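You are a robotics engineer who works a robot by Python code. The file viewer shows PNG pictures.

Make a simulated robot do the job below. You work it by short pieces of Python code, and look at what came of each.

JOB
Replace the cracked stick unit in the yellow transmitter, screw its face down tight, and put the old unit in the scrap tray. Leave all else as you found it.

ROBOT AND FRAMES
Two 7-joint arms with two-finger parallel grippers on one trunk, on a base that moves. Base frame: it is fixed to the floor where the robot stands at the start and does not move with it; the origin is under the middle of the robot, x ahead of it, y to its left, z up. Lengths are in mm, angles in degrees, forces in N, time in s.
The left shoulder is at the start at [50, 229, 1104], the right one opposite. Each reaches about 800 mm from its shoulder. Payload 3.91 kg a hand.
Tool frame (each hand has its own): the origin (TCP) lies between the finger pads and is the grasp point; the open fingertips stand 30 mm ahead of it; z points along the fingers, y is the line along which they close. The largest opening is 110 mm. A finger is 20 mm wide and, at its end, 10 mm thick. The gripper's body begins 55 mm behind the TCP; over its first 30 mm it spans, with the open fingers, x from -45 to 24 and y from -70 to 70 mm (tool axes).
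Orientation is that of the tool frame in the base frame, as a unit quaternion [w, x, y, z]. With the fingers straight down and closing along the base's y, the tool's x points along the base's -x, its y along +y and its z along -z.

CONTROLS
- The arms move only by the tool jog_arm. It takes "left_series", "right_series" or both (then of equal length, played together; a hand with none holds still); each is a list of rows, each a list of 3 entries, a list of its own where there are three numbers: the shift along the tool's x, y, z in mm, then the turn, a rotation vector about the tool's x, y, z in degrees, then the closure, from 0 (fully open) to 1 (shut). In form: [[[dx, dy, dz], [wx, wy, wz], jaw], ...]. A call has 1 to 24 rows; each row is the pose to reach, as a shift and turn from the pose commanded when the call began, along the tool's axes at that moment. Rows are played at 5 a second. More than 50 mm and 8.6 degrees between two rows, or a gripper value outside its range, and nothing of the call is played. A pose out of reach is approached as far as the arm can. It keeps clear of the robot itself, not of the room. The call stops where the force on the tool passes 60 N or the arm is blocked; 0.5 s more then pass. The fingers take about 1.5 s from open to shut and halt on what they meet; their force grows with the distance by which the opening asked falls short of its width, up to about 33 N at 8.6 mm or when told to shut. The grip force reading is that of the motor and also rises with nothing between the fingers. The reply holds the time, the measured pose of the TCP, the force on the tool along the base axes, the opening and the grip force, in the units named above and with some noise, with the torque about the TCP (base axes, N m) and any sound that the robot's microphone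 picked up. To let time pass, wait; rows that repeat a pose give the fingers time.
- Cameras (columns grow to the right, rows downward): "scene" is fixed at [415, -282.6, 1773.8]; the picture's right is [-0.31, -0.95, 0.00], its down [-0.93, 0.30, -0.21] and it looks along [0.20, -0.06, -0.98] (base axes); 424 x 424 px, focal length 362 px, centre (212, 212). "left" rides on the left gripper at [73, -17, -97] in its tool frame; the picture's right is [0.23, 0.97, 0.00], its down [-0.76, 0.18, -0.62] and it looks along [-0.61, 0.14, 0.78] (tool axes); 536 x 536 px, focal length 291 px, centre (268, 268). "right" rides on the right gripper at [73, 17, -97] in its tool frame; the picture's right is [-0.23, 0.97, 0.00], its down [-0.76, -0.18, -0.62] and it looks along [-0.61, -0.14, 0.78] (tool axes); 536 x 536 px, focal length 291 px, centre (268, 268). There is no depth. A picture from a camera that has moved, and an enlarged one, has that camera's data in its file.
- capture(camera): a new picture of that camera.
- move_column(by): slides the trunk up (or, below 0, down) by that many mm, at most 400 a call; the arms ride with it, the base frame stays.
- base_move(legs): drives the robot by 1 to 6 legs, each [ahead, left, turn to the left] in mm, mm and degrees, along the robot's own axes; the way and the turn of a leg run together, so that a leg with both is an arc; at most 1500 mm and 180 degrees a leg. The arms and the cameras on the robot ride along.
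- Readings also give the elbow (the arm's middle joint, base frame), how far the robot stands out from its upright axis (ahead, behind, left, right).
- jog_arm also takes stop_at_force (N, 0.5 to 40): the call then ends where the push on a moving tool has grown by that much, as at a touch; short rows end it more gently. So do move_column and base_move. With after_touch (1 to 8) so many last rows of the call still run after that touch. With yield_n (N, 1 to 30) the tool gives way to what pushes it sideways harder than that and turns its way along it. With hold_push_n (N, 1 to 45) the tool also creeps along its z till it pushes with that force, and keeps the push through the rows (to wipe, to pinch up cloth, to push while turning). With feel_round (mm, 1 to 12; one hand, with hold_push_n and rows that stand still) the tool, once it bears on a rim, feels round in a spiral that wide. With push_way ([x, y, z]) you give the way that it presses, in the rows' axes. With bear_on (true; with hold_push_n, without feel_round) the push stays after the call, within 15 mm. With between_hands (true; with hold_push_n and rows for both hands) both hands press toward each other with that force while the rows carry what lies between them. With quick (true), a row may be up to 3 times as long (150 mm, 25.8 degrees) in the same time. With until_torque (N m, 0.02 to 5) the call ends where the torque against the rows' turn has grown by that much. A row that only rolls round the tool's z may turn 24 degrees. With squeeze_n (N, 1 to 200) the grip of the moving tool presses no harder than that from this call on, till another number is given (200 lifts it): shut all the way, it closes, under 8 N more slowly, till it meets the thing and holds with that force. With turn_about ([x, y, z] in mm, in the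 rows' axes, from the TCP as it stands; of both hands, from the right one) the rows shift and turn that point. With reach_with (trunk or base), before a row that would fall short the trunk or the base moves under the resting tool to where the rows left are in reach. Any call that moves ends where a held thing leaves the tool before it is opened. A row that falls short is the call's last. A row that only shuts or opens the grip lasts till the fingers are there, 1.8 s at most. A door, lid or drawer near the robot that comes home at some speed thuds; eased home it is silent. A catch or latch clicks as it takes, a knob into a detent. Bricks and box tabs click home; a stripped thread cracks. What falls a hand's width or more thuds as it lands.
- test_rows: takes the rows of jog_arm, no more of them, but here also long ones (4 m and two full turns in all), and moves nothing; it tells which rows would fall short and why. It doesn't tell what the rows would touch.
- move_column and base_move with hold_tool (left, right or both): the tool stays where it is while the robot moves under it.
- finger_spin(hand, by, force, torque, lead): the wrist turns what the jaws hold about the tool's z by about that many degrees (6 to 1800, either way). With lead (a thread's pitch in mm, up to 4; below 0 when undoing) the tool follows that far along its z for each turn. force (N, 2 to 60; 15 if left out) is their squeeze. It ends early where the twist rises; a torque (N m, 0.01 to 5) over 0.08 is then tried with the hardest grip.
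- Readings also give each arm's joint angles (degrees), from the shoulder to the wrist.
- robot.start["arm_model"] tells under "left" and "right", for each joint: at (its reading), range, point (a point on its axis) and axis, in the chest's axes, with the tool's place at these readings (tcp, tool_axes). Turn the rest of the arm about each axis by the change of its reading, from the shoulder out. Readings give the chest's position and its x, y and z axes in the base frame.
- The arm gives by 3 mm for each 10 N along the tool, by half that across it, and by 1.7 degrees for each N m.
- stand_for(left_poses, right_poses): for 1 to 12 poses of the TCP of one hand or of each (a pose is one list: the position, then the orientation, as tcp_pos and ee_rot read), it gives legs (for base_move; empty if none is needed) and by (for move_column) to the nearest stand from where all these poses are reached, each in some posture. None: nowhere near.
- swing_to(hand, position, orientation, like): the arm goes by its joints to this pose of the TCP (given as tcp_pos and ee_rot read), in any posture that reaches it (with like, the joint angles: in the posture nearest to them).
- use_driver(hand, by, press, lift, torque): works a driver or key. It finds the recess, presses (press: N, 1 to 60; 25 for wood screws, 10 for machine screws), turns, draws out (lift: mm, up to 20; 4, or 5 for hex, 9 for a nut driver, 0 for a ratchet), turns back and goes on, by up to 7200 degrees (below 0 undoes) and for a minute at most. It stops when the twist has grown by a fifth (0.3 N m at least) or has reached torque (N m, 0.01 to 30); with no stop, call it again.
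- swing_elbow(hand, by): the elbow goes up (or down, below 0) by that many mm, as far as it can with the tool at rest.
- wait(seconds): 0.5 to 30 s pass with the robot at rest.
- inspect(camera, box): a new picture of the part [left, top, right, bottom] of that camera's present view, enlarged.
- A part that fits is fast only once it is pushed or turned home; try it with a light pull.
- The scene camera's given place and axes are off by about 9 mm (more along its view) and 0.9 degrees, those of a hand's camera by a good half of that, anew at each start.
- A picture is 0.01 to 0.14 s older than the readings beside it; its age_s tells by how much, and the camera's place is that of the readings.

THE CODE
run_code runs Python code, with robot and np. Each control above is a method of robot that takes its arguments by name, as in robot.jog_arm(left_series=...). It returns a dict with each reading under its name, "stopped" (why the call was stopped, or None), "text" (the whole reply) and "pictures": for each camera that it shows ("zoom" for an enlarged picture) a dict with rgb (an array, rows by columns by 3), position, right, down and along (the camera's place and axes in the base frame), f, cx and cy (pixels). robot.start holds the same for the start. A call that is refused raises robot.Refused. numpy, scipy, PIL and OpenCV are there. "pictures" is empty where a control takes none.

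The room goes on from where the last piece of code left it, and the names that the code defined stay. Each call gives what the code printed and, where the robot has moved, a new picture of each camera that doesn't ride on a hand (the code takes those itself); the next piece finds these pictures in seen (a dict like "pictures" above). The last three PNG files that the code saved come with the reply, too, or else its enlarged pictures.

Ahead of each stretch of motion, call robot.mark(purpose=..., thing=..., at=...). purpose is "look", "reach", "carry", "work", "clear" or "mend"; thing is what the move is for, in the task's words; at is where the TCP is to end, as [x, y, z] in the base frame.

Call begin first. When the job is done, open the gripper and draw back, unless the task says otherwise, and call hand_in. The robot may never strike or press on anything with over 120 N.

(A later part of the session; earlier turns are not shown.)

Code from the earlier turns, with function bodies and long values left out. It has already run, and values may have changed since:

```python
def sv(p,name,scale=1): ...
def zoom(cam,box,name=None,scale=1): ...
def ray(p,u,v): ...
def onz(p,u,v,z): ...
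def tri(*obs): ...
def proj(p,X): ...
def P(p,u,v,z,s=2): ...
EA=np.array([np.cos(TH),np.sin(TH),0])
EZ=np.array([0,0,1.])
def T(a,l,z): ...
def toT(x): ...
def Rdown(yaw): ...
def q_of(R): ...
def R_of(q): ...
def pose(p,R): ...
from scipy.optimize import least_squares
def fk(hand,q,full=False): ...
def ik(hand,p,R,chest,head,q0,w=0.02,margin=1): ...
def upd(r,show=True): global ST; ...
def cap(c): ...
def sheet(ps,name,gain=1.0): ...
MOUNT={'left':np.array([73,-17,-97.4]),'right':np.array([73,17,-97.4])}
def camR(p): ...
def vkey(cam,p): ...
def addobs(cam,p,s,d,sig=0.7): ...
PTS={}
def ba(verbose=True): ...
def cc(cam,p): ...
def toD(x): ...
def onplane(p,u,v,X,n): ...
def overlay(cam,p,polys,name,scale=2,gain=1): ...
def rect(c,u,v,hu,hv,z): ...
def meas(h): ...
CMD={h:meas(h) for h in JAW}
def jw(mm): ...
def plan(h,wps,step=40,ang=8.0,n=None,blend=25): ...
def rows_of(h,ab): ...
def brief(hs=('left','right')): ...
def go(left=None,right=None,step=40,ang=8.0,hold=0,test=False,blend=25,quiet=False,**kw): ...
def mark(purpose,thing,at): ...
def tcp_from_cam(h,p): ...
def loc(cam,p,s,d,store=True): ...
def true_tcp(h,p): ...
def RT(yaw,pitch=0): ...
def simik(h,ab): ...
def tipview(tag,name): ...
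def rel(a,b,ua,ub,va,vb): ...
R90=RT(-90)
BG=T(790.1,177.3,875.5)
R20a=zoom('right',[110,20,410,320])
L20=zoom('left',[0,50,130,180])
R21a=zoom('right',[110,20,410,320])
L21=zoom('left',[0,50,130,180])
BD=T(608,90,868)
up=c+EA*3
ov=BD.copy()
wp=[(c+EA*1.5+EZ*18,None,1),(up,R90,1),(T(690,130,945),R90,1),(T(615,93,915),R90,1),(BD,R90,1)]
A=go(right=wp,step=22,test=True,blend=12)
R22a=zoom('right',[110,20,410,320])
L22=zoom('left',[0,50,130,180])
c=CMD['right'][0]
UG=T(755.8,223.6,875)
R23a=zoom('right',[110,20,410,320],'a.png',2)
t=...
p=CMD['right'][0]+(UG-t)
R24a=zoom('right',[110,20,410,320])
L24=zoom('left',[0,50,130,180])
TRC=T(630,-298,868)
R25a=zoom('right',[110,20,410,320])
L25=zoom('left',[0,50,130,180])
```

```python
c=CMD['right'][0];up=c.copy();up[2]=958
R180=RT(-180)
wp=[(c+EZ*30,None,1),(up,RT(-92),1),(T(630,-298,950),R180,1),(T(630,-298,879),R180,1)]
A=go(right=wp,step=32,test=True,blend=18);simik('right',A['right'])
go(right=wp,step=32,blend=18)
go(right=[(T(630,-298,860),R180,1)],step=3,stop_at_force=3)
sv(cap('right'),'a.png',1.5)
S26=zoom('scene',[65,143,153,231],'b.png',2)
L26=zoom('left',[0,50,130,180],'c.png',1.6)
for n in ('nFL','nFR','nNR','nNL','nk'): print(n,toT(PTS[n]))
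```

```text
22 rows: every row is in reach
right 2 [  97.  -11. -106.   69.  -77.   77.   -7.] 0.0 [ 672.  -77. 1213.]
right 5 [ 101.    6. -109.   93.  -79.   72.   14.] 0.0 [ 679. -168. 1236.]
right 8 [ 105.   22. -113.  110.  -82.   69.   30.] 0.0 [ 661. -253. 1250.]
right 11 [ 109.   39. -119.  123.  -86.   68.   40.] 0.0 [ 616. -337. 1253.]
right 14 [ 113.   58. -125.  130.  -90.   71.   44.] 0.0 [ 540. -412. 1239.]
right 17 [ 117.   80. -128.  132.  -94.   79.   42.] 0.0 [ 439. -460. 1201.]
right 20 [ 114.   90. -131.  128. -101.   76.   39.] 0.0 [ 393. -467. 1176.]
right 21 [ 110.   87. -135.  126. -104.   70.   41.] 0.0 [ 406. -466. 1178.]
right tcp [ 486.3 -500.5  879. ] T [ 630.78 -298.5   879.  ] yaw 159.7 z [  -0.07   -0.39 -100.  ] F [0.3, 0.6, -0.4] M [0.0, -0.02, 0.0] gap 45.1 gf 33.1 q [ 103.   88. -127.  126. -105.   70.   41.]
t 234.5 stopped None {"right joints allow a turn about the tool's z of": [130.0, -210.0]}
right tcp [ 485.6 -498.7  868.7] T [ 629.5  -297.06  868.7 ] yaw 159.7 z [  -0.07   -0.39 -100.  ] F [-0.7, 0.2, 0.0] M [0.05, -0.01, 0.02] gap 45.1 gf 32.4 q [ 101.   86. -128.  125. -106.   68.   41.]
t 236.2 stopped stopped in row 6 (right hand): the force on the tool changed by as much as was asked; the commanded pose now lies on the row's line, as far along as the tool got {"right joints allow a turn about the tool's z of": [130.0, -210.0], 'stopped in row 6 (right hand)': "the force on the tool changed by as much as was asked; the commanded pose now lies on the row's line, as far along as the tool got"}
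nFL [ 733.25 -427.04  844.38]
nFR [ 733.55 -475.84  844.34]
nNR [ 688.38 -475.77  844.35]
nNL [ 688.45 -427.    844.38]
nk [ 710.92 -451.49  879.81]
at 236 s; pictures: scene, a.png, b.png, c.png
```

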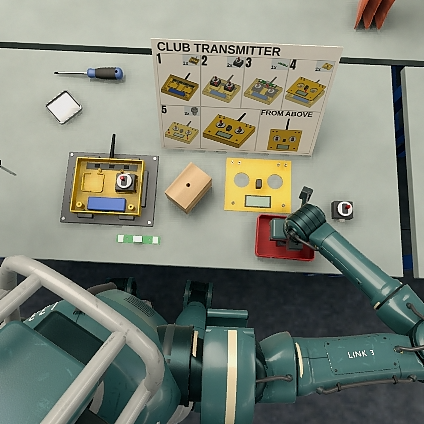

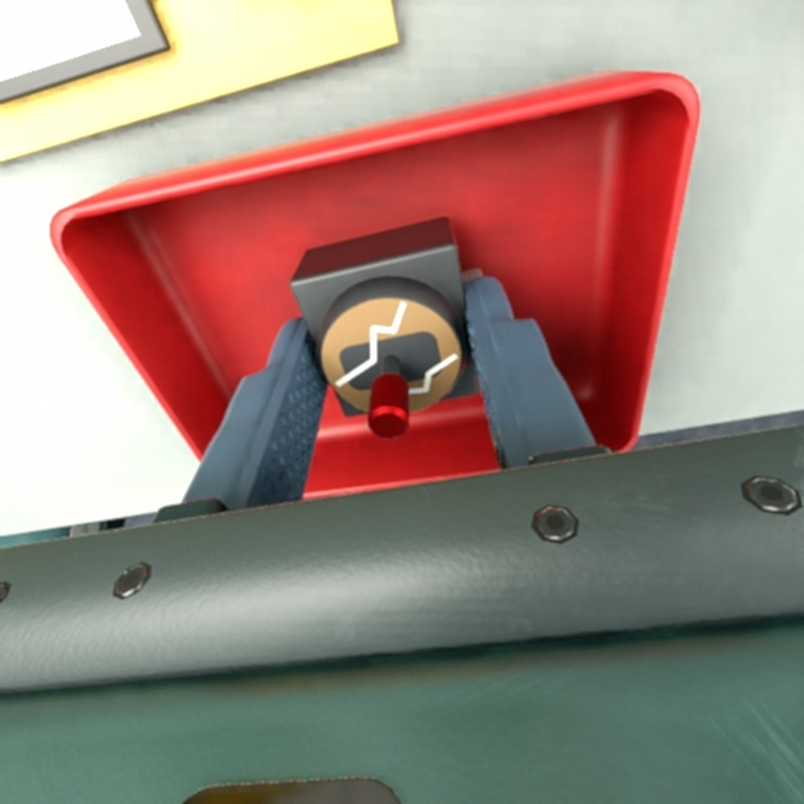

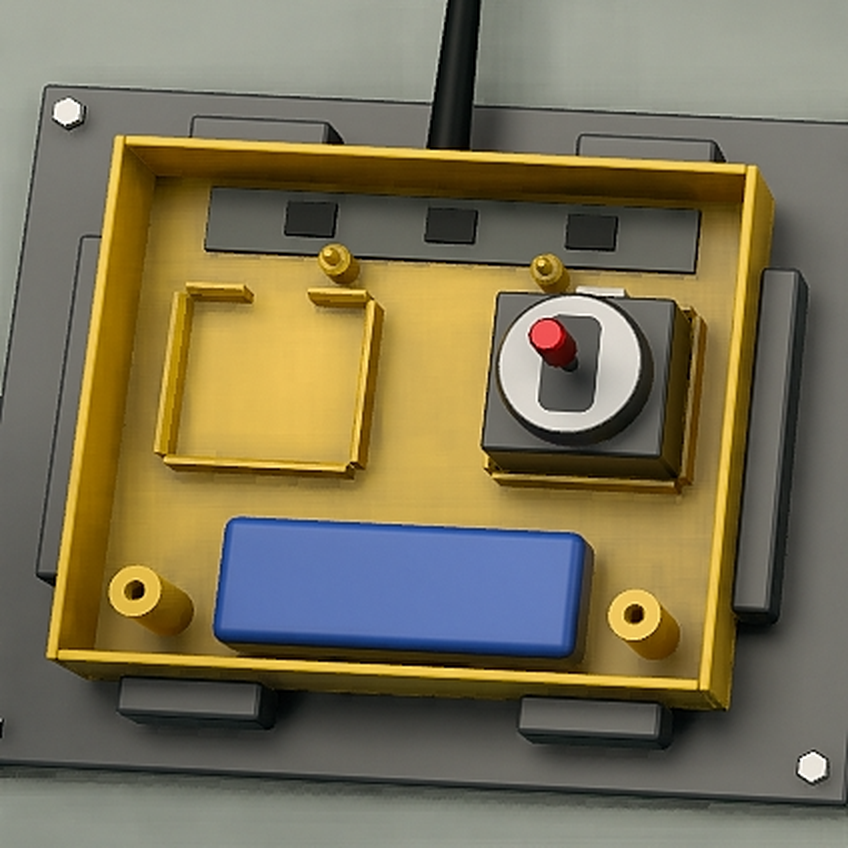

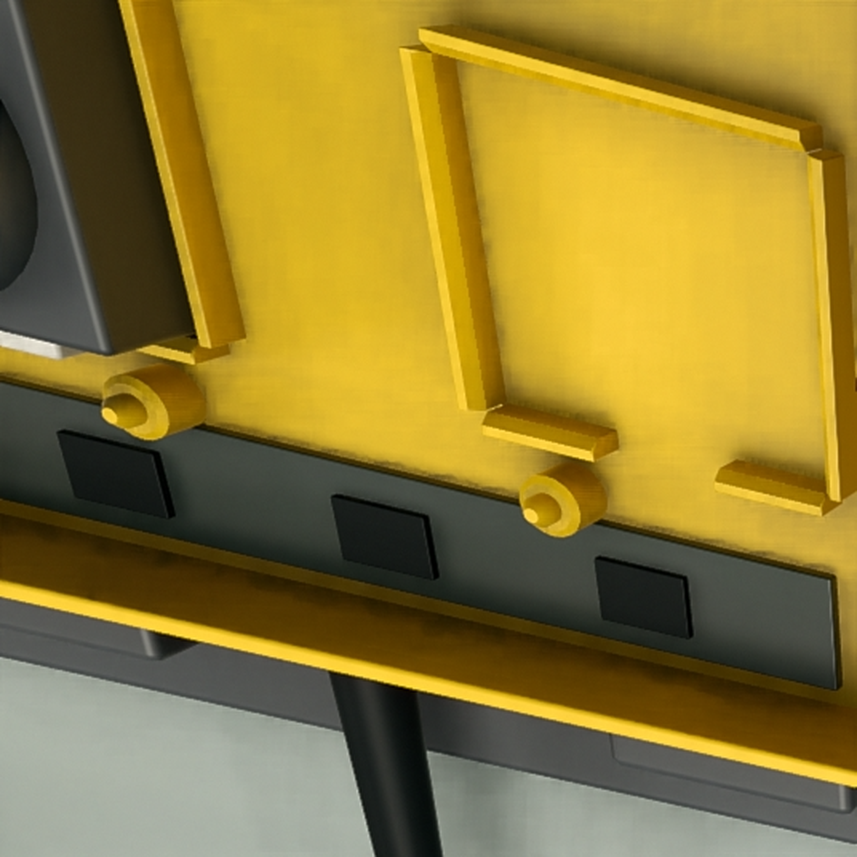

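```python
c=CMD['right'][0]
mark('clear','cracked stick unit',c+EZ*70)
go(right=[(None,None,jw(56))],quiet=True)
NG=T(710.9,-451.4,863.7);R270=RT(-269.9)
mark('reach','new stick unit',NG)
wp=[(c+EZ*62,R180,jw(56)),(NG+EZ*72,R270,jw(56)),(NG+EZ*28,R270,jw(56))]
A=go(right=wp,step=25,test=True,blend=12)
go(right=wp,step=25,blend=12)
R27a=zoom('right',[110,20,410,320])
overlay('right',R27a,[[PTS[n]] for n in('nFL','nFR','nNR','nNL','nk')],'a.png');
print(toT(tcp_from_cam('right',R27a)[0]))
```

```text
16 rows: every row is in reach
right tcp [ 508.2 -672.8  890.3] T [ 711.64 -452.22  890.3 ] yaw 69.6 z [   0.16    0.11 -100.  ] F [-0.6, -0.3, 0.0] M [-0.01, 0.01, -0.01] gap 56.1 gf 0.0 q [  96.   83. -115.   90.  -89.   71.   96.]
t 240.5 stopped None {"right joints allow a turn about the tool's z of": [70.0, -260.0]}
[ 710.68 -452.63  891.47]
at 241 s; pictures: scene, a.png
```

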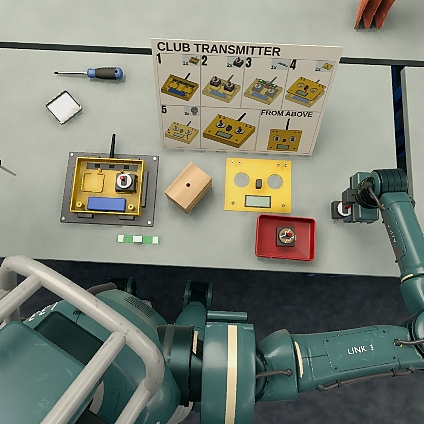

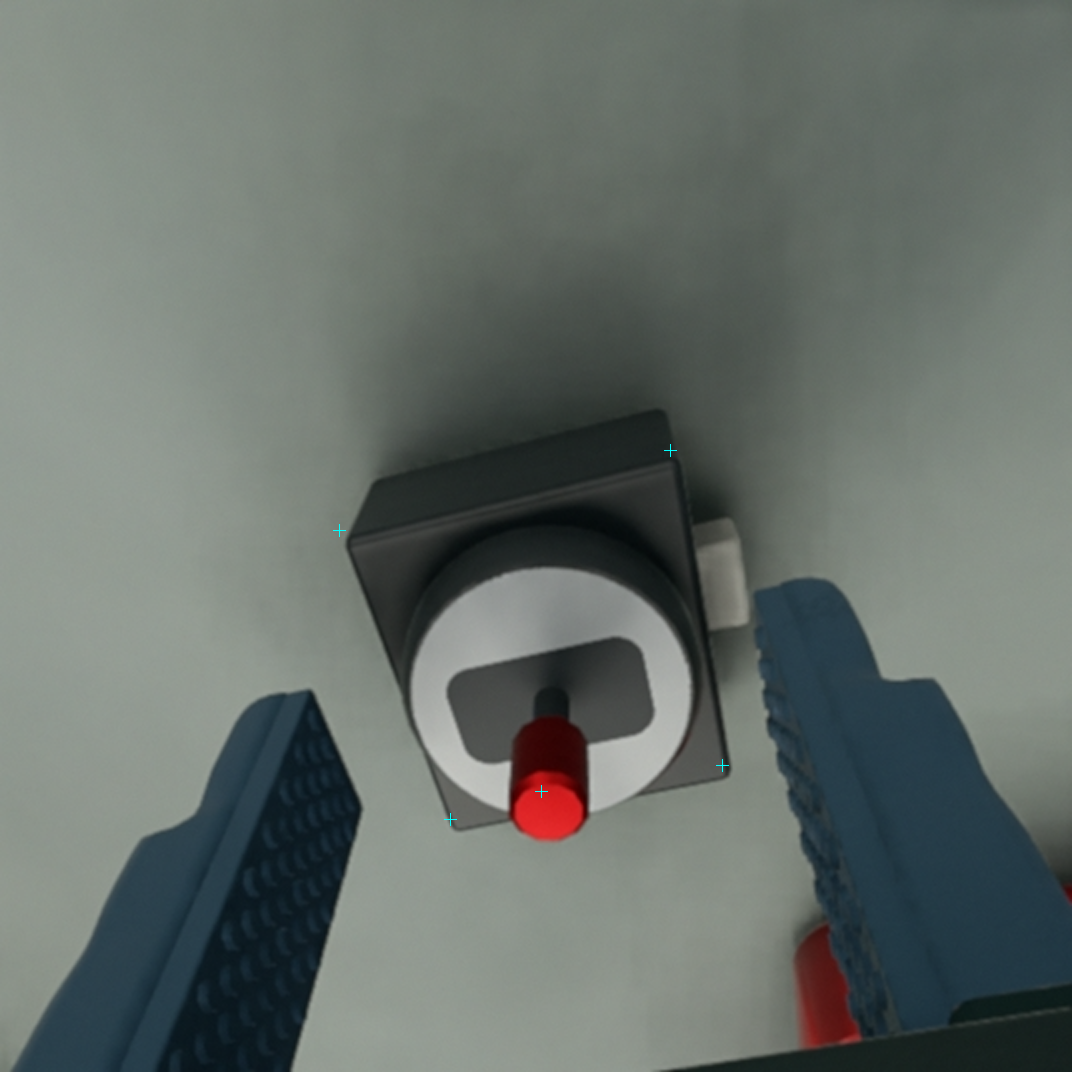

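```python
t=loc('right',R27a,2,dict(nFR=(347,543),nNR=(678,460),nNL=(731,776),nFL=(455,830)));print(toT(t),toT(CMD['right'][0]))
p=CMD['right'][0]+(NG-t)
go(right=[(p,R270,jw(54))],step=9)
go(right=[(None,None,1)])
R28a=zoom('right',[110,20,410,320])
mark('carry','new stick unit',UG)
go(right=[(CMD['right'][0]+EZ*20,None,1)],step=10)
R29a=zoom('right',[110,20,410,320])
sheet([R28a,R29a],'a.png');sheet([R25a,R29a],'b.png')
```

```text
shift [ 0.36 -1.27 -1.67] res [-0.7 -1.2  0.8  1.3 -0.8  0.1  0.6 -0.4] true tcp [ 507.52 -674.12  889.8 ]
[ 711.47 -453.69  889.8 ] [ 711.16 -451.69  891.21]
right tcp [ 508.8 -672.4  864.1] T [ 712.06 -451.63  864.1 ] yaw 69.6 z [   0.05    0.28 -100.  ] F [-0.8, -0.6, -0.2] M [-0.03, 0.03, 0.0] gap 53.0 gf 0.0 q [  92.   82. -116.   88.  -89.   66.   96.]
t 241.7 stopped None {"right joints allow a turn about the tool's z of": [70.0, -260.0]}
right tcp [ 508.8 -672.1  864.2] T [ 711.95 -451.35  864.2 ] yaw 69.6 z [   0.05    0.28 -100.  ] F [-0.3, -0.3, -0.2] M [-0.03, -0.03, 0.0] gap 44.8 gf 32.2 q [  92.   82. -116.   88.  -89.   66.   96.]
t 242.8 stopped None {'left_mean force': [0.08, 0.14, -3.37], 'right_mean force': [0.02, -0.21, -0.03], "right joints allow a turn about the tool's z of": [70.0, -260.0]}
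right tcp [ 507.7 -671.5  884.8] T [ 710.71 -451.18  884.8 ] yaw 69.6 z [   0.05    0.28 -100.  ] F [0.7, 0.2, -1.0] M [0.03, -0.03, 0.01] gap 44.8 gf 32.7 q [  94.   83. -114.   90.  -89.   70.   96.]
t 243.6 stopped None {"right joints allow a turn about the tool's z of": [70.0, -260.0]}
at 244 s; pictures: scene, a.png, b.png
```

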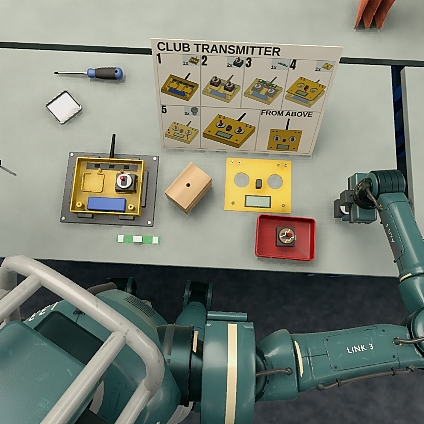

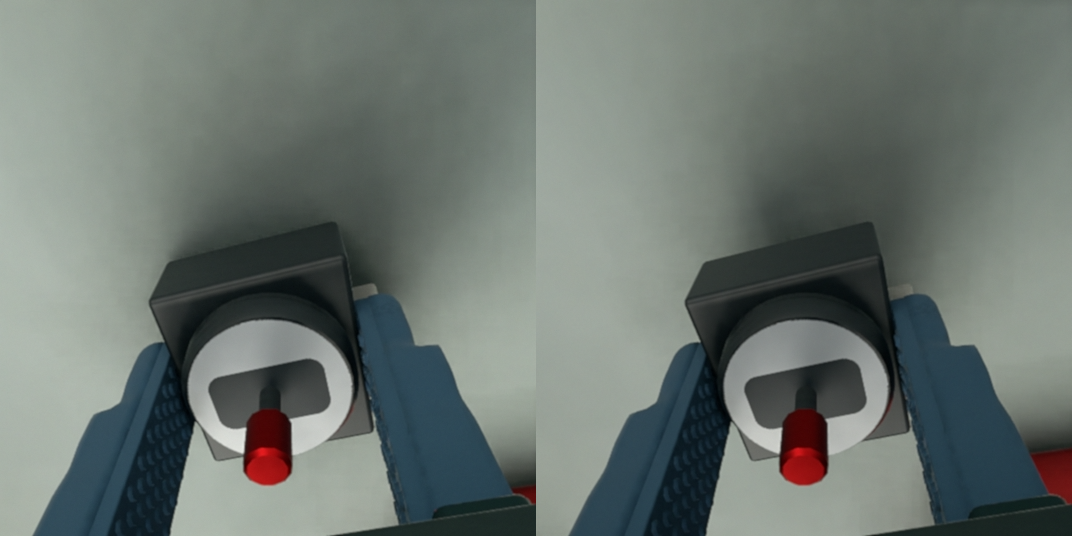

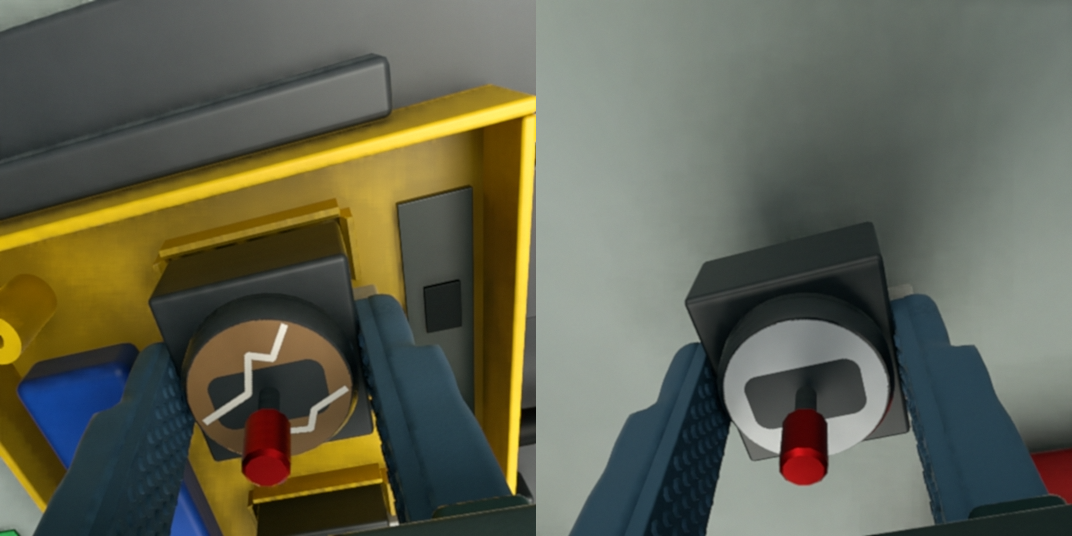

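```python
c=CMD['right'][0];up=c+T(2,12,0);up[2]=955
ov=UG.copy();ov[2]=958
wp=[(up,RT(-255),1),((up+ov)/2,RT(-172),1),(ov,R90,1),(UG+EZ*15,R90,1)]
A=go(right=wp,step=35,test=True,blend=18);simik('right',A['right'])
go(right=wp,step=35,blend=18)
R30a=zoom('right',[110,20,410,320]);L30=zoom('left',[0,50,130,180])
sheet([R25a,R30a],'a.png');sheet([L25,L30],'b.png')
print(toT(tcp_from_cam('right',R30a)[0]))
```

```text
25 rows: every row is in reach
right 2 [ 102.   85. -109.   99.  -90.   82.   82.] 0.0 [ 422. -464. 1185.]
right 5 [ 101.   77. -109.  110.  -91.   81.   76.] 0.0 [ 459. -455. 1191.]
right 8 [ 100.   65. -108.  115.  -90.   80.   69.] 0.0 [ 519. -431. 1200.]
right 11 [  98.   50. -107.  115.  -90.   78.   61.] 0.0 [ 586. -382. 1206.]
right 14 [  96.   33. -104.  109.  -88.   78.   48.] 0.0 [ 642. -310. 1207.]
right 17 [  95.   16. -102.   97.  -87.   79.   30.] 0.0 [ 676. -224. 1202.]
right 20 [  93.   -1. -100.   80.  -85.   81.    6.] 0.0 [ 683. -130. 1193.]
right 23 [  88.  -15. -101.   62.  -87.   80.  -13.] 0.0 [ 668.  -59. 1167.]
right 24 [  84.  -16. -104.   60.  -89.   77.  -14.] 0.0 [ 665.  -55. 1148.]
right tcp [788.7 -56.  889.8] T [758.36 223.75 889.8 ] yaw -110.7 z [   0.33    0.23 -100.  ] F [-0.2, -1.0, 0.1] M [-0.02, 0.02, -0.01] gap 44.8 gf 32.6 q [  85.  -16. -105.   60.  -87.   76.  -14.]
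t 249.6 stopped None {"right joints allow a turn about the tool's z of": [190.0, -150.0]}
[755.58 223.54 890.57]
at 250 s; pictures: scene, a.png, b.png
```

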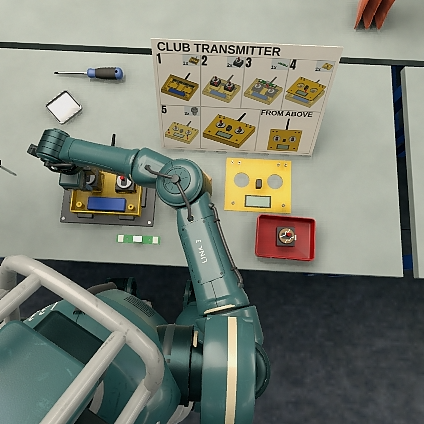

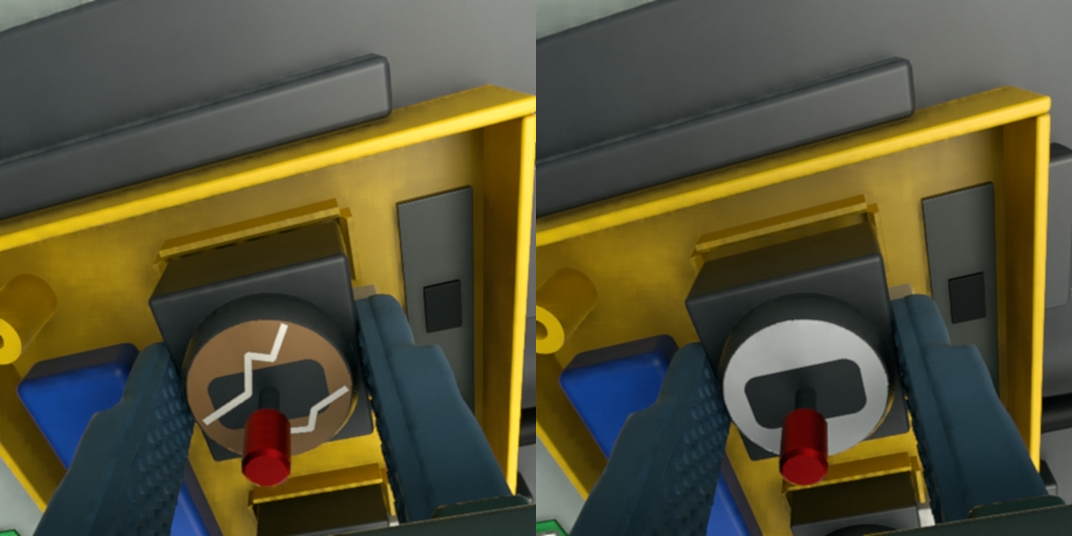

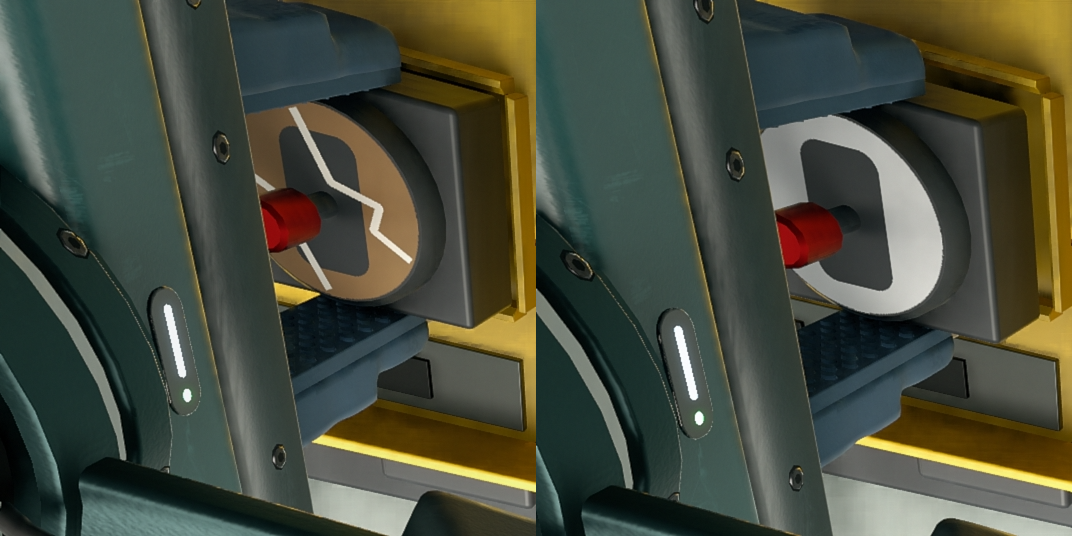

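```python
def bundle_shift(cam,pa,pb,uvs,zs):
    """camera shift between two pictures of fixed points (u,v in a; u,v in b; z)"""
    qa=cc(cam,pa);qb=cc(cam,pb);X=[onz(qa,u,v,z) for (u,v,_,_),z in zip(uvs,zs)]
    def f(x):
        qq=dict(qb);qq['position']=qa['position']+x
        return np.concatenate([proj(qq,P_)-np.array(uv[2:]) for P_,uv in zip(X,uvs)])
    r=least_squares(f,np.zeros(3));return r.x,r.fun
def held_shift(pa,pb,uvs,zs,pt):
    d,res=bundle_shift('right',pa,pb,uvs,zs)
    Ra=tcp_from_cam('right',pa)[1];Rb=tcp_from_cam('right',pb)[1];v=np.array(pt)-MOUNT['right']
    s=d+Rb.apply(v)-Ra.apply(v);print('held point shift (a,l,z)',toT(s),'res',res.round(1),'rot',toT(np.degrees((Rb*Ra.inv()).as_rotvec())));return s
held_shift(R24a,R30a,[(403,210,386,198),(481,193,457,183),(430,294,412,278),(468,288,447,272),(338,206,327,196),(152,259,158,244)],[833,833,834,834,831.5,839],[0,0,43])
q=cc('left',L24)
for p_,pts,z in ((L24,[(471,107),(486,319)],855.9),(L25,[(456,111),(471,327)],863.6),(L30,[(444,121),(461,342)],870.7)): print([toT(onz(q,u,v,z)) for u,v in pts])
print(toT(CMD['right'][0]))
```

```text
held point shift (a,l,z) [ 1.85  0.72 14.84] res [ 0.1  1.1 -0.4  0.2  0.5 -1.   0.2 -0.7  0.  -0.3 -0.4  0.6] rot [ 0.23 -0.23 -0.13]
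[array([732.83, 249.63, 855.9 ]), array([777.32, 249.48, 855.9 ])]
[array([732.87, 249.54, 863.6 ]), array([777.45, 248.99, 863.6 ])]
[array([733.95, 249.86, 870.7 ]), array([779.01, 249.4 , 870.7 ])]
[756.7  223.65 889.93]
at 250 s; pictures: none, as the robot has not moved
```

```python
c=CMD['right'][0]+T(-1.7,-0.4,0)
go(right=[(c-EZ*4,R90,1),(c-EZ*18.5,R90,1)],step=3,blend=1,stop_at_force=8)
R31a=zoom('right',[110,20,410,320]);L31=zoom('left',[0,50,130,180])
sheet([R24a,R31a],'a.png');sheet([L24,L31],'b.png')
```

```text
right tcp [785.8 -55.5 876.6] T [755.47 223.21 876.6 ] yaw -110.6 z [   0.    0. -100.] F [0.3, 1.2, 1.2] M [-0.02, 0.01, 0.02] gap 44.8 gf 33.1 q [  84.  -16. -106.   59.  -88.   74.  -14.]
t 251.7 stopped stopped in row 7 (right hand): the force on the tool changed by as much as was asked; the commanded pose now lies on the row's line, as far along as the tool got {"right joints allow a turn about the tool's z of": [190.0, -150.0], 'stopped in row 7 (right hand)': "the force on the tool changed by as much as was asked; the commanded pose now lies on the row's line, as far along as the tool got"}
at 252 s; pictures: scene, a.png, b.png
```

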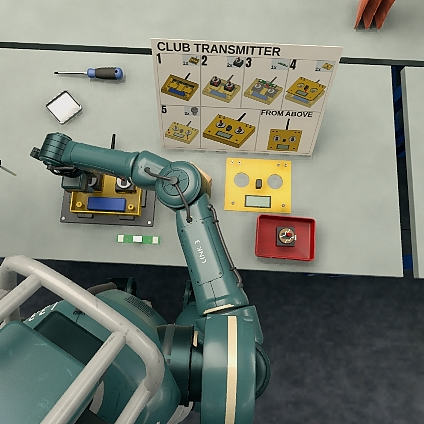

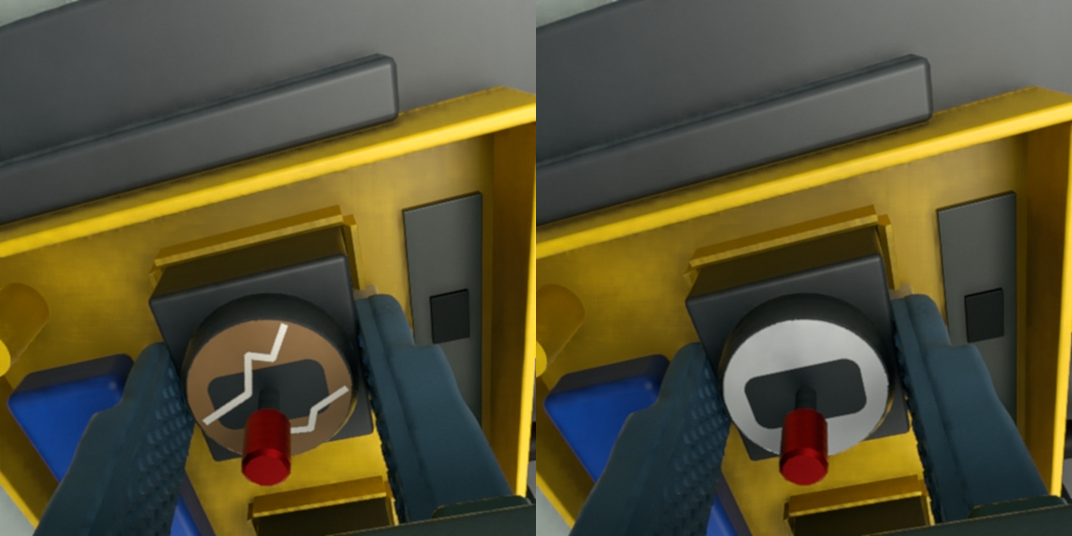

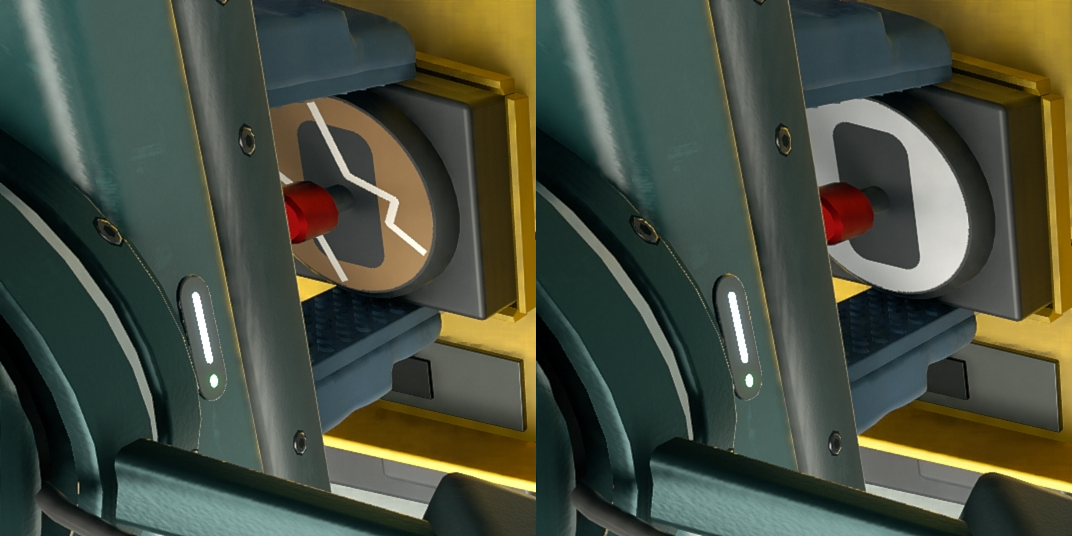

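```python
c=CMD['right'][0]
mark('clear','new stick unit',c+EZ*70)
go(right=[(None,None,jw(54))],quiet=True)
BP=T(608.1,89.9,853.9)
mark('reach','link board',BP)
go(right=[(c+EZ*52,R90,jw(54)),(c+T(-10,-10,72),R90,jw(50)),(BP+T(15,12,80),R90,jw(26)),(BP+EZ*40,R90,jw(24)),(BP+EZ*16,R90,jw(24))],step=28,blend=12)
R32a=zoom('right',[110,20,410,320]);L32=zoom('left',[0,50,130,180])
sheet([R22a,R32a],'a.png');sheet([L22,L32],'b.png')
S32=zoom('scene',[65,143,153,231],'c.png',2.5)
print(toT(tcp_from_cam('right',R32a)[0]))
```

```text
right tcp [ 599.2 -127.   869.5] T [605.73  90.89 869.5 ] yaw -110.6 z [   0.05    0.28 -100.  ] F [-0.5, -0.6, 0.2] M [0.02, 0.01, 0.02] gap 23.5 gf 0.0 q [  88.    8. -113.  115. -102.   70.   20.]
t 255.2 stopped None {"right joints allow a turn about the tool's z of": [170.0, -190.0]}
[607.39  90.2  869.78]
at 255 s; pictures: scene, a.png, b.png, c.png
```

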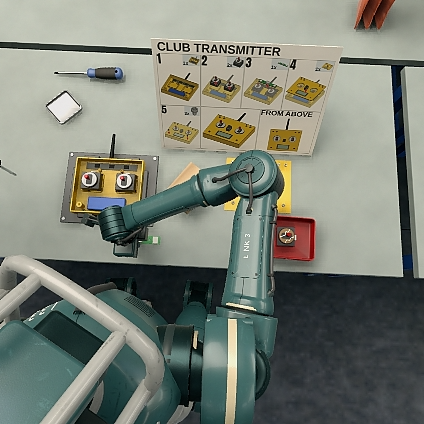

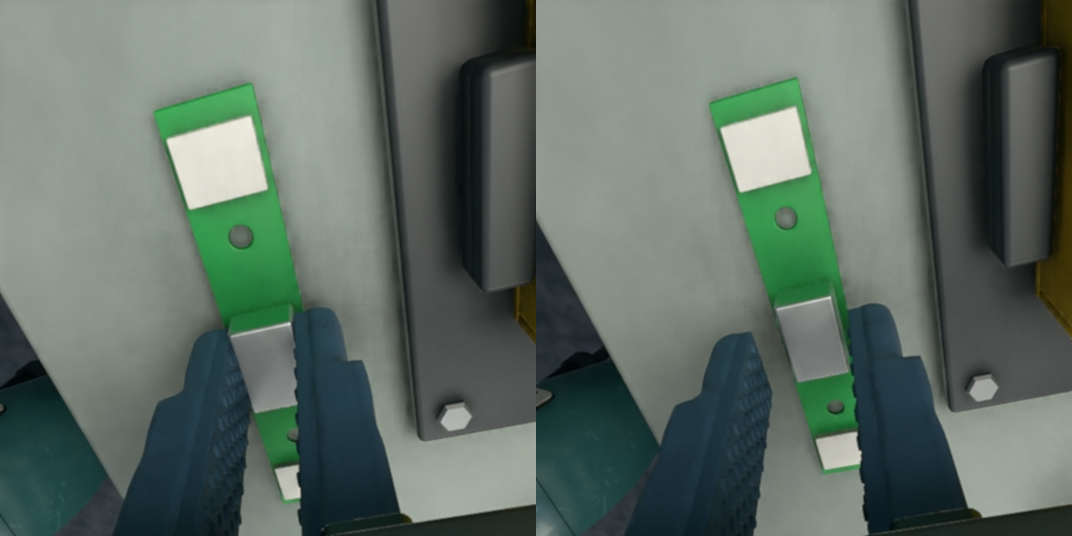

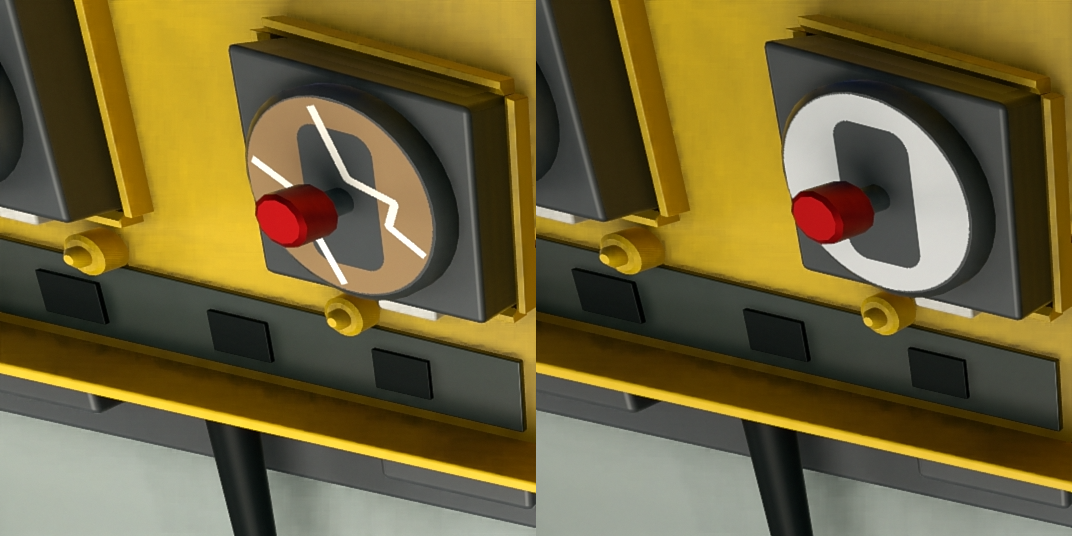

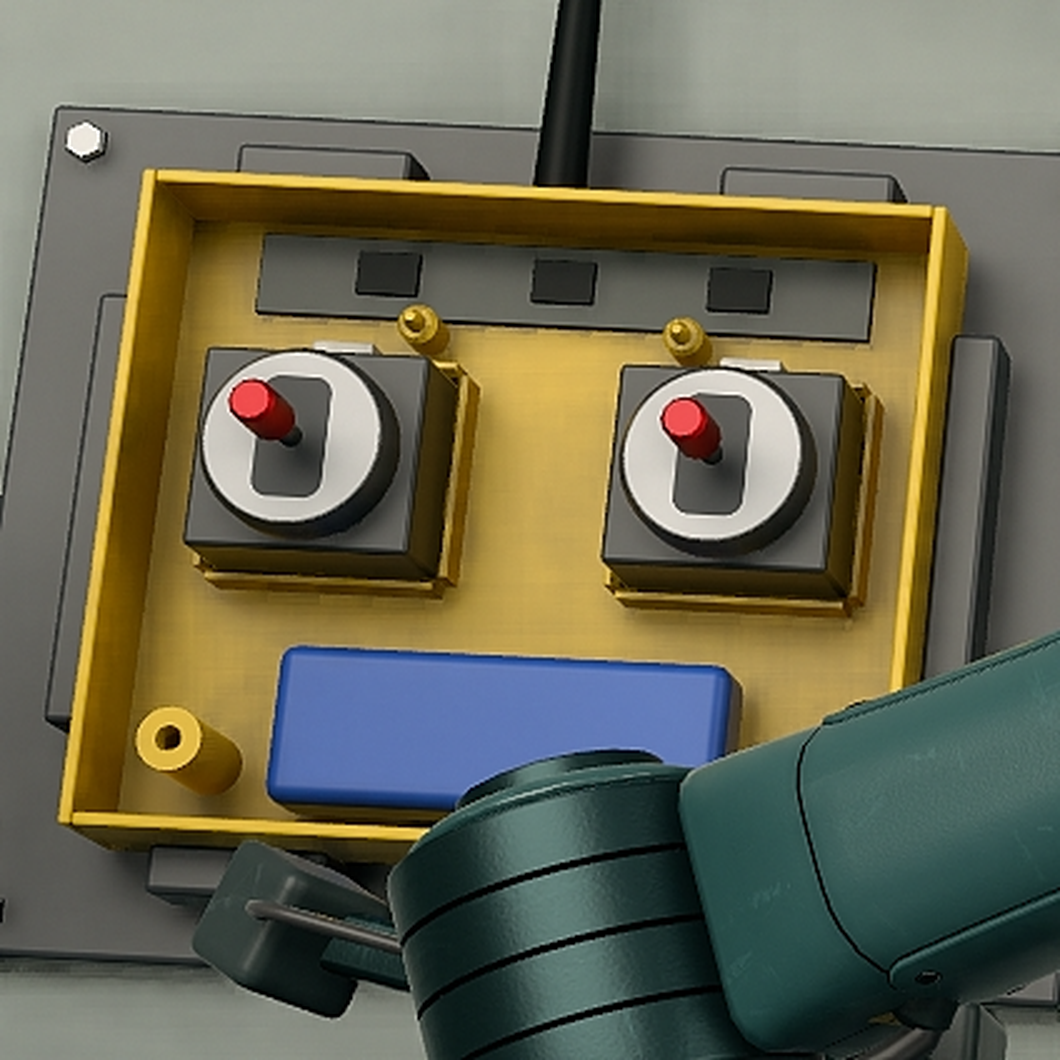

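```python
s=held_shift(R22a,R32a,[(154,111,173,102),(251,84,262,78),(241,236,250,218),(456,417,447,388),(256,413,264,381),(232,335,241,308)],[822.4,822.4,822.4,830,832.8,832.8],[0,0,25])
go(right=[(CMD['right'][0]-s,R90,jw(22))],step=6)
go(right=[(None,None,1)])
R33a=zoom('right',[110,20,410,320])
mark('carry','link board',BG)
go(right=[(CMD['right'][0]+EZ*20,None,1)],step=10)
R34a=zoom('right',[110,20,410,320])
sheet([R22a,R33a],'a.png');sheet([R21a,R34a],'b.png')
```

```text
held point shift (a,l,z) [-1.32  0.24 15.43] res [ 0.6  0.5 -1.2  0.1  0.4 -1.   0.6 -0.7 -1.1  1.2  0.7 -0.1] rot [ 0.07  0.43 -0.05]
right tcp [ 602.4 -129.5  853.7] T [609.6   89.67 853.7 ] yaw -110.6 z [   0.05    0.28 -100.  ] F [0.6, 0.5, -0.6] M [0.03, 0.04, 0.0] gap 23.5 gf 0.1 q [  86.    8. -114.  114. -104.   69.   19.]
t 256.2 stopped None {"right joints allow a turn about the tool's z of": [180.0, -190.0]}
right tcp [ 602.5 -129.4  853.6] T [609.66  89.79 853.6 ] yaw -110.5 z [  -0.38   -0.51 -100.  ] F [-0.1, 0.0, -1.2] M [-0.02, -0.04, -0.01] gap 14.9 gf 32.8 q [  87.    8. -114.  113. -103.   69.   19.]
t 257.2 stopped None {'left_mean force': [-0.07, 0.06, -3.31], 'right_mean force': [-0.2, -0.16, 0.03], "right joints allow a turn about the tool's z of": [180.0, -190.0]}
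right tcp [ 601.4 -129.8  873.5] T [608.77  89.03 873.5 ] yaw -110.5 z [  -0.38   -0.51 -100.  ] F [0.7, -0.1, 0.4] M [0.05, -0.01, -0.03] gap 14.9 gf 32.8 q [  89.    8. -113.  115. -100.   70.   19.]
t 258.0 stopped None {"right joints allow a turn about the tool's z of": [170.0, -190.0]}
at 258 s; pictures: scene, a.png, b.png
```

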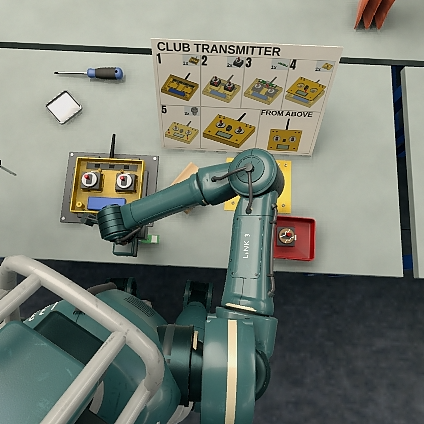

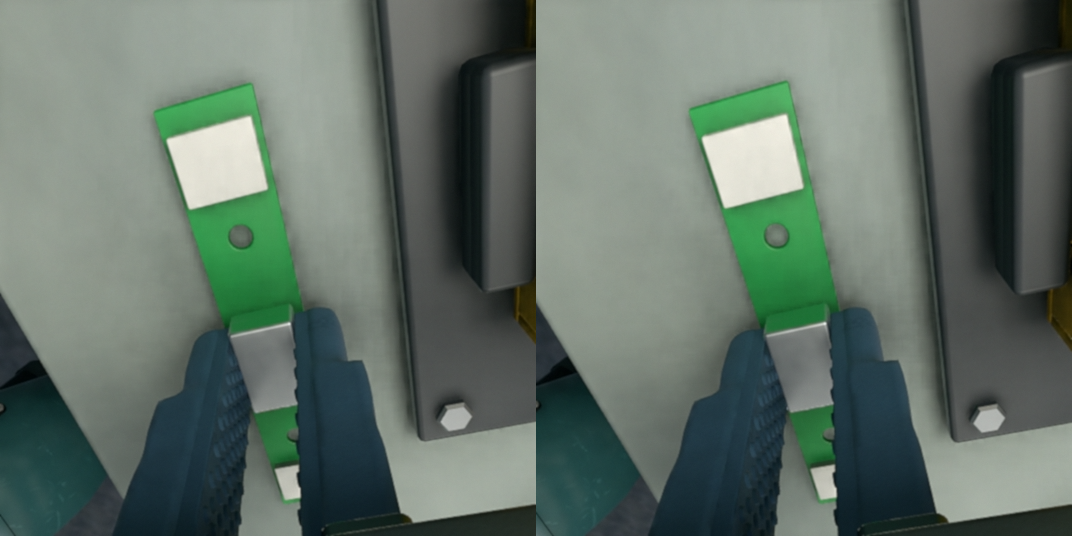

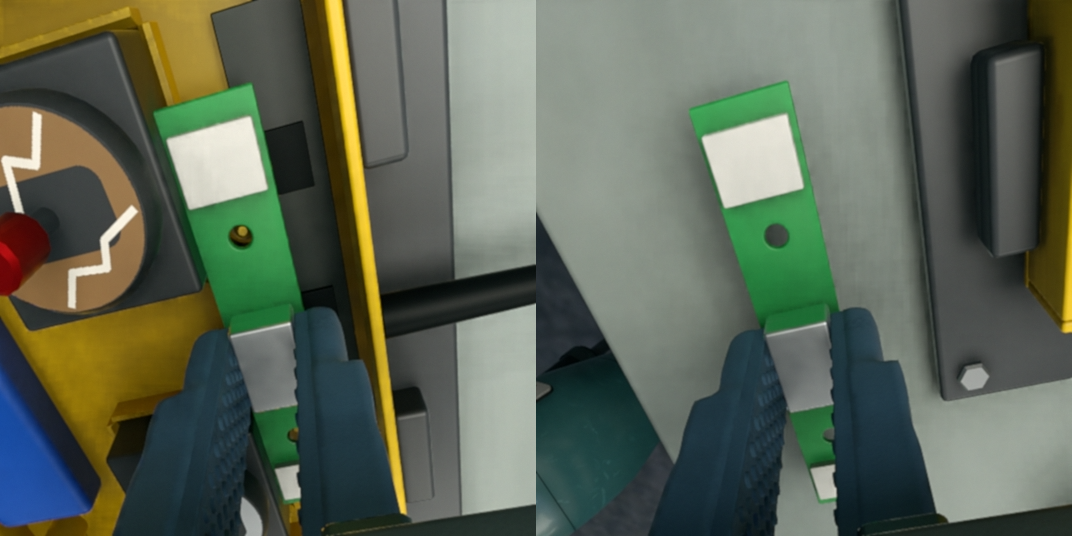

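```python
BS=T(790.3,177.3,875.7)
wp=[(T(615,93,915),R90,1),(T(690,130,947),R90,1),(BS+T(3,0,71),R90,1),(BS+T(2.5,0,30),R90,1),(BS+T(1.5,0,9),R90,1)]
go(right=wp,step=20,blend=12)
R35a=zoom('right',[110,20,410,320]);L35=zoom('left',[0,50,130,180])
sheet([R20a,R35a],'a.png');sheet([L21,L35],'b.png')
print(toT(tcp_from_cam('right',R35a)[0]))
```

```text
right tcp [ 804.2 -109.9  883.9] T [791.76 178.7  883.9 ] yaw -110.4 z [   0.05    0.28 -100.  ] F [0.2, -0.4, 0.3] M [0.01, 0.0, -0.02] gap 14.9 gf 33.4 q [  85.   -9. -105.   61.  -87.   75.  -20.]
t 261.6 stopped None {"right joints allow a turn about the tool's z of": [190.0, -150.0]}
[791.4  177.71 884.13]
at 262 s; pictures: scene, a.png, b.png
```

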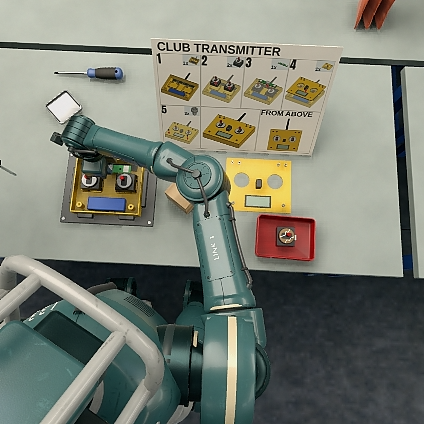

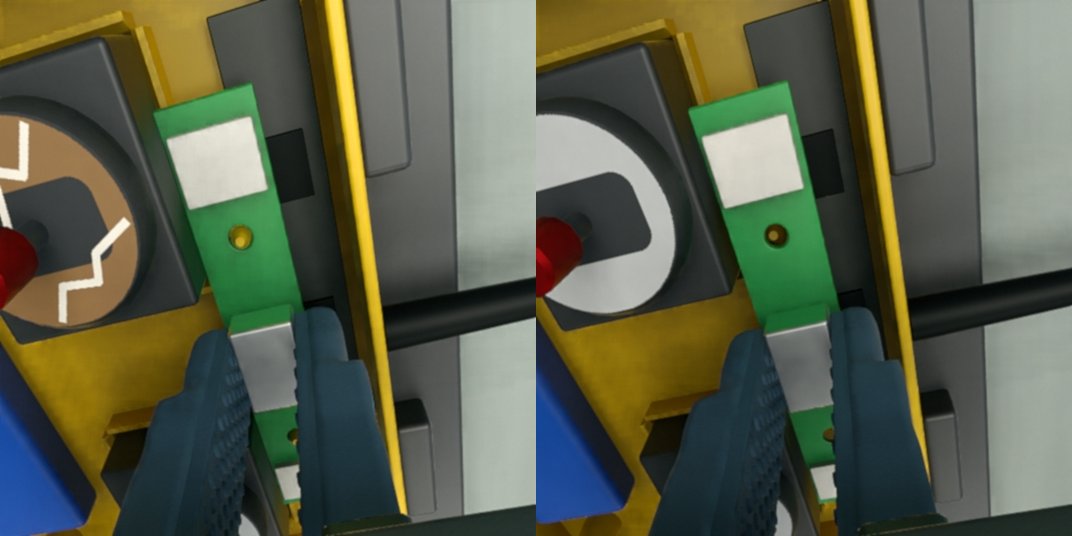

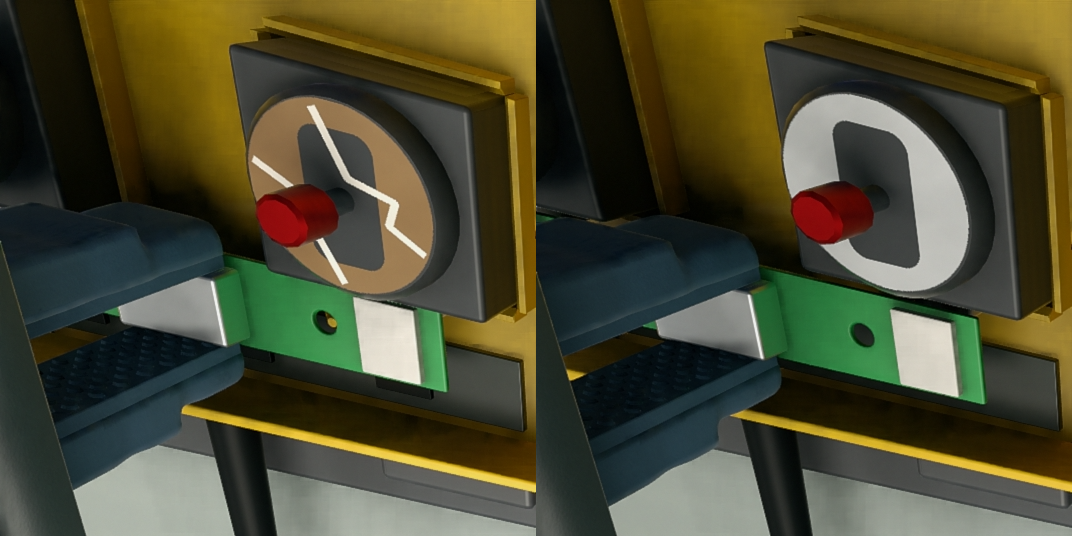

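```python
s=held_shift(R20a,R35a,[(207,19,207,23),(240,241,237,235),(302,129,297,129),(314,195,307,190),(421,399,406,389),(198,303,196,292),(107,433,110,415)],[833,846.4,834,834,842,855.9,839],[0,0,32])
q=cc('left',L20)
for pts,z in (([(338,320),(458,388)],844.2),([(325,322),(447,392)],850),([(326,335),(450,404)],844.2+s[2])): print([toT(onz(q,u,v,z)) for u,v in pts])
```

```text
held point shift (a,l,z) [1.82 0.57 8.69] res [-0.3  2.1 -0.4 -1.9 -1.6 -0.7 -0.1  0.7  3.1 -2.3  0.6 -1.  -0.6  3.1] rot [0.26 0.23 0.3 ]
[array([790.25, 208.44, 844.2 ]), array([800.39, 236.32, 844.2 ])]
[array([789.41, 208.23, 850.  ]), array([799.82, 235.98, 850.  ])]
[array([791.48, 209.52, 852.89]), array([801.59, 237.71, 852.89])]
at 262 s; pictures: none, as the robot has not moved
```

```python
c=CMD['right'][0]+T(-1.5,-0.9,0)
go(right=[(c-EZ*2,R90,1),(c-EZ*12.5,R90,1)],step=2.5,blend=1,stop_at_force=8)
R36a=zoom('right',[110,20,410,320]);L36=zoom('left',[0,50,130,180])
sheet([R20a,R36a],'a.png');sheet([L20,L36],'b.png')
```

```text
right tcp [ 802.3 -110.9  875.3] T [790.33 177.09 875.3 ] yaw -110.4 z [   0.16    0.11 -100.  ] F [-1.0, -0.3, 1.4] M [-0.06, 0.04, 0.0] gap 14.9 gf 33.1 q [  84.   -9. -106.   61.  -88.   74.  -20.]
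t 263.6 stopped stopped in row 6 (right hand): the force on the tool changed by as much as was asked; the commanded pose now lies on the row's line, as far along as the tool got {"right joints allow a turn about the tool's z of": [190.0, -150.0], 'stopped in row 6 (right hand)': "the force on the tool changed by as much as was asked; the commanded pose now lies on the row's line, as far along as the tool got"}
at 264 s; pictures: scene, a.png, b.png
```

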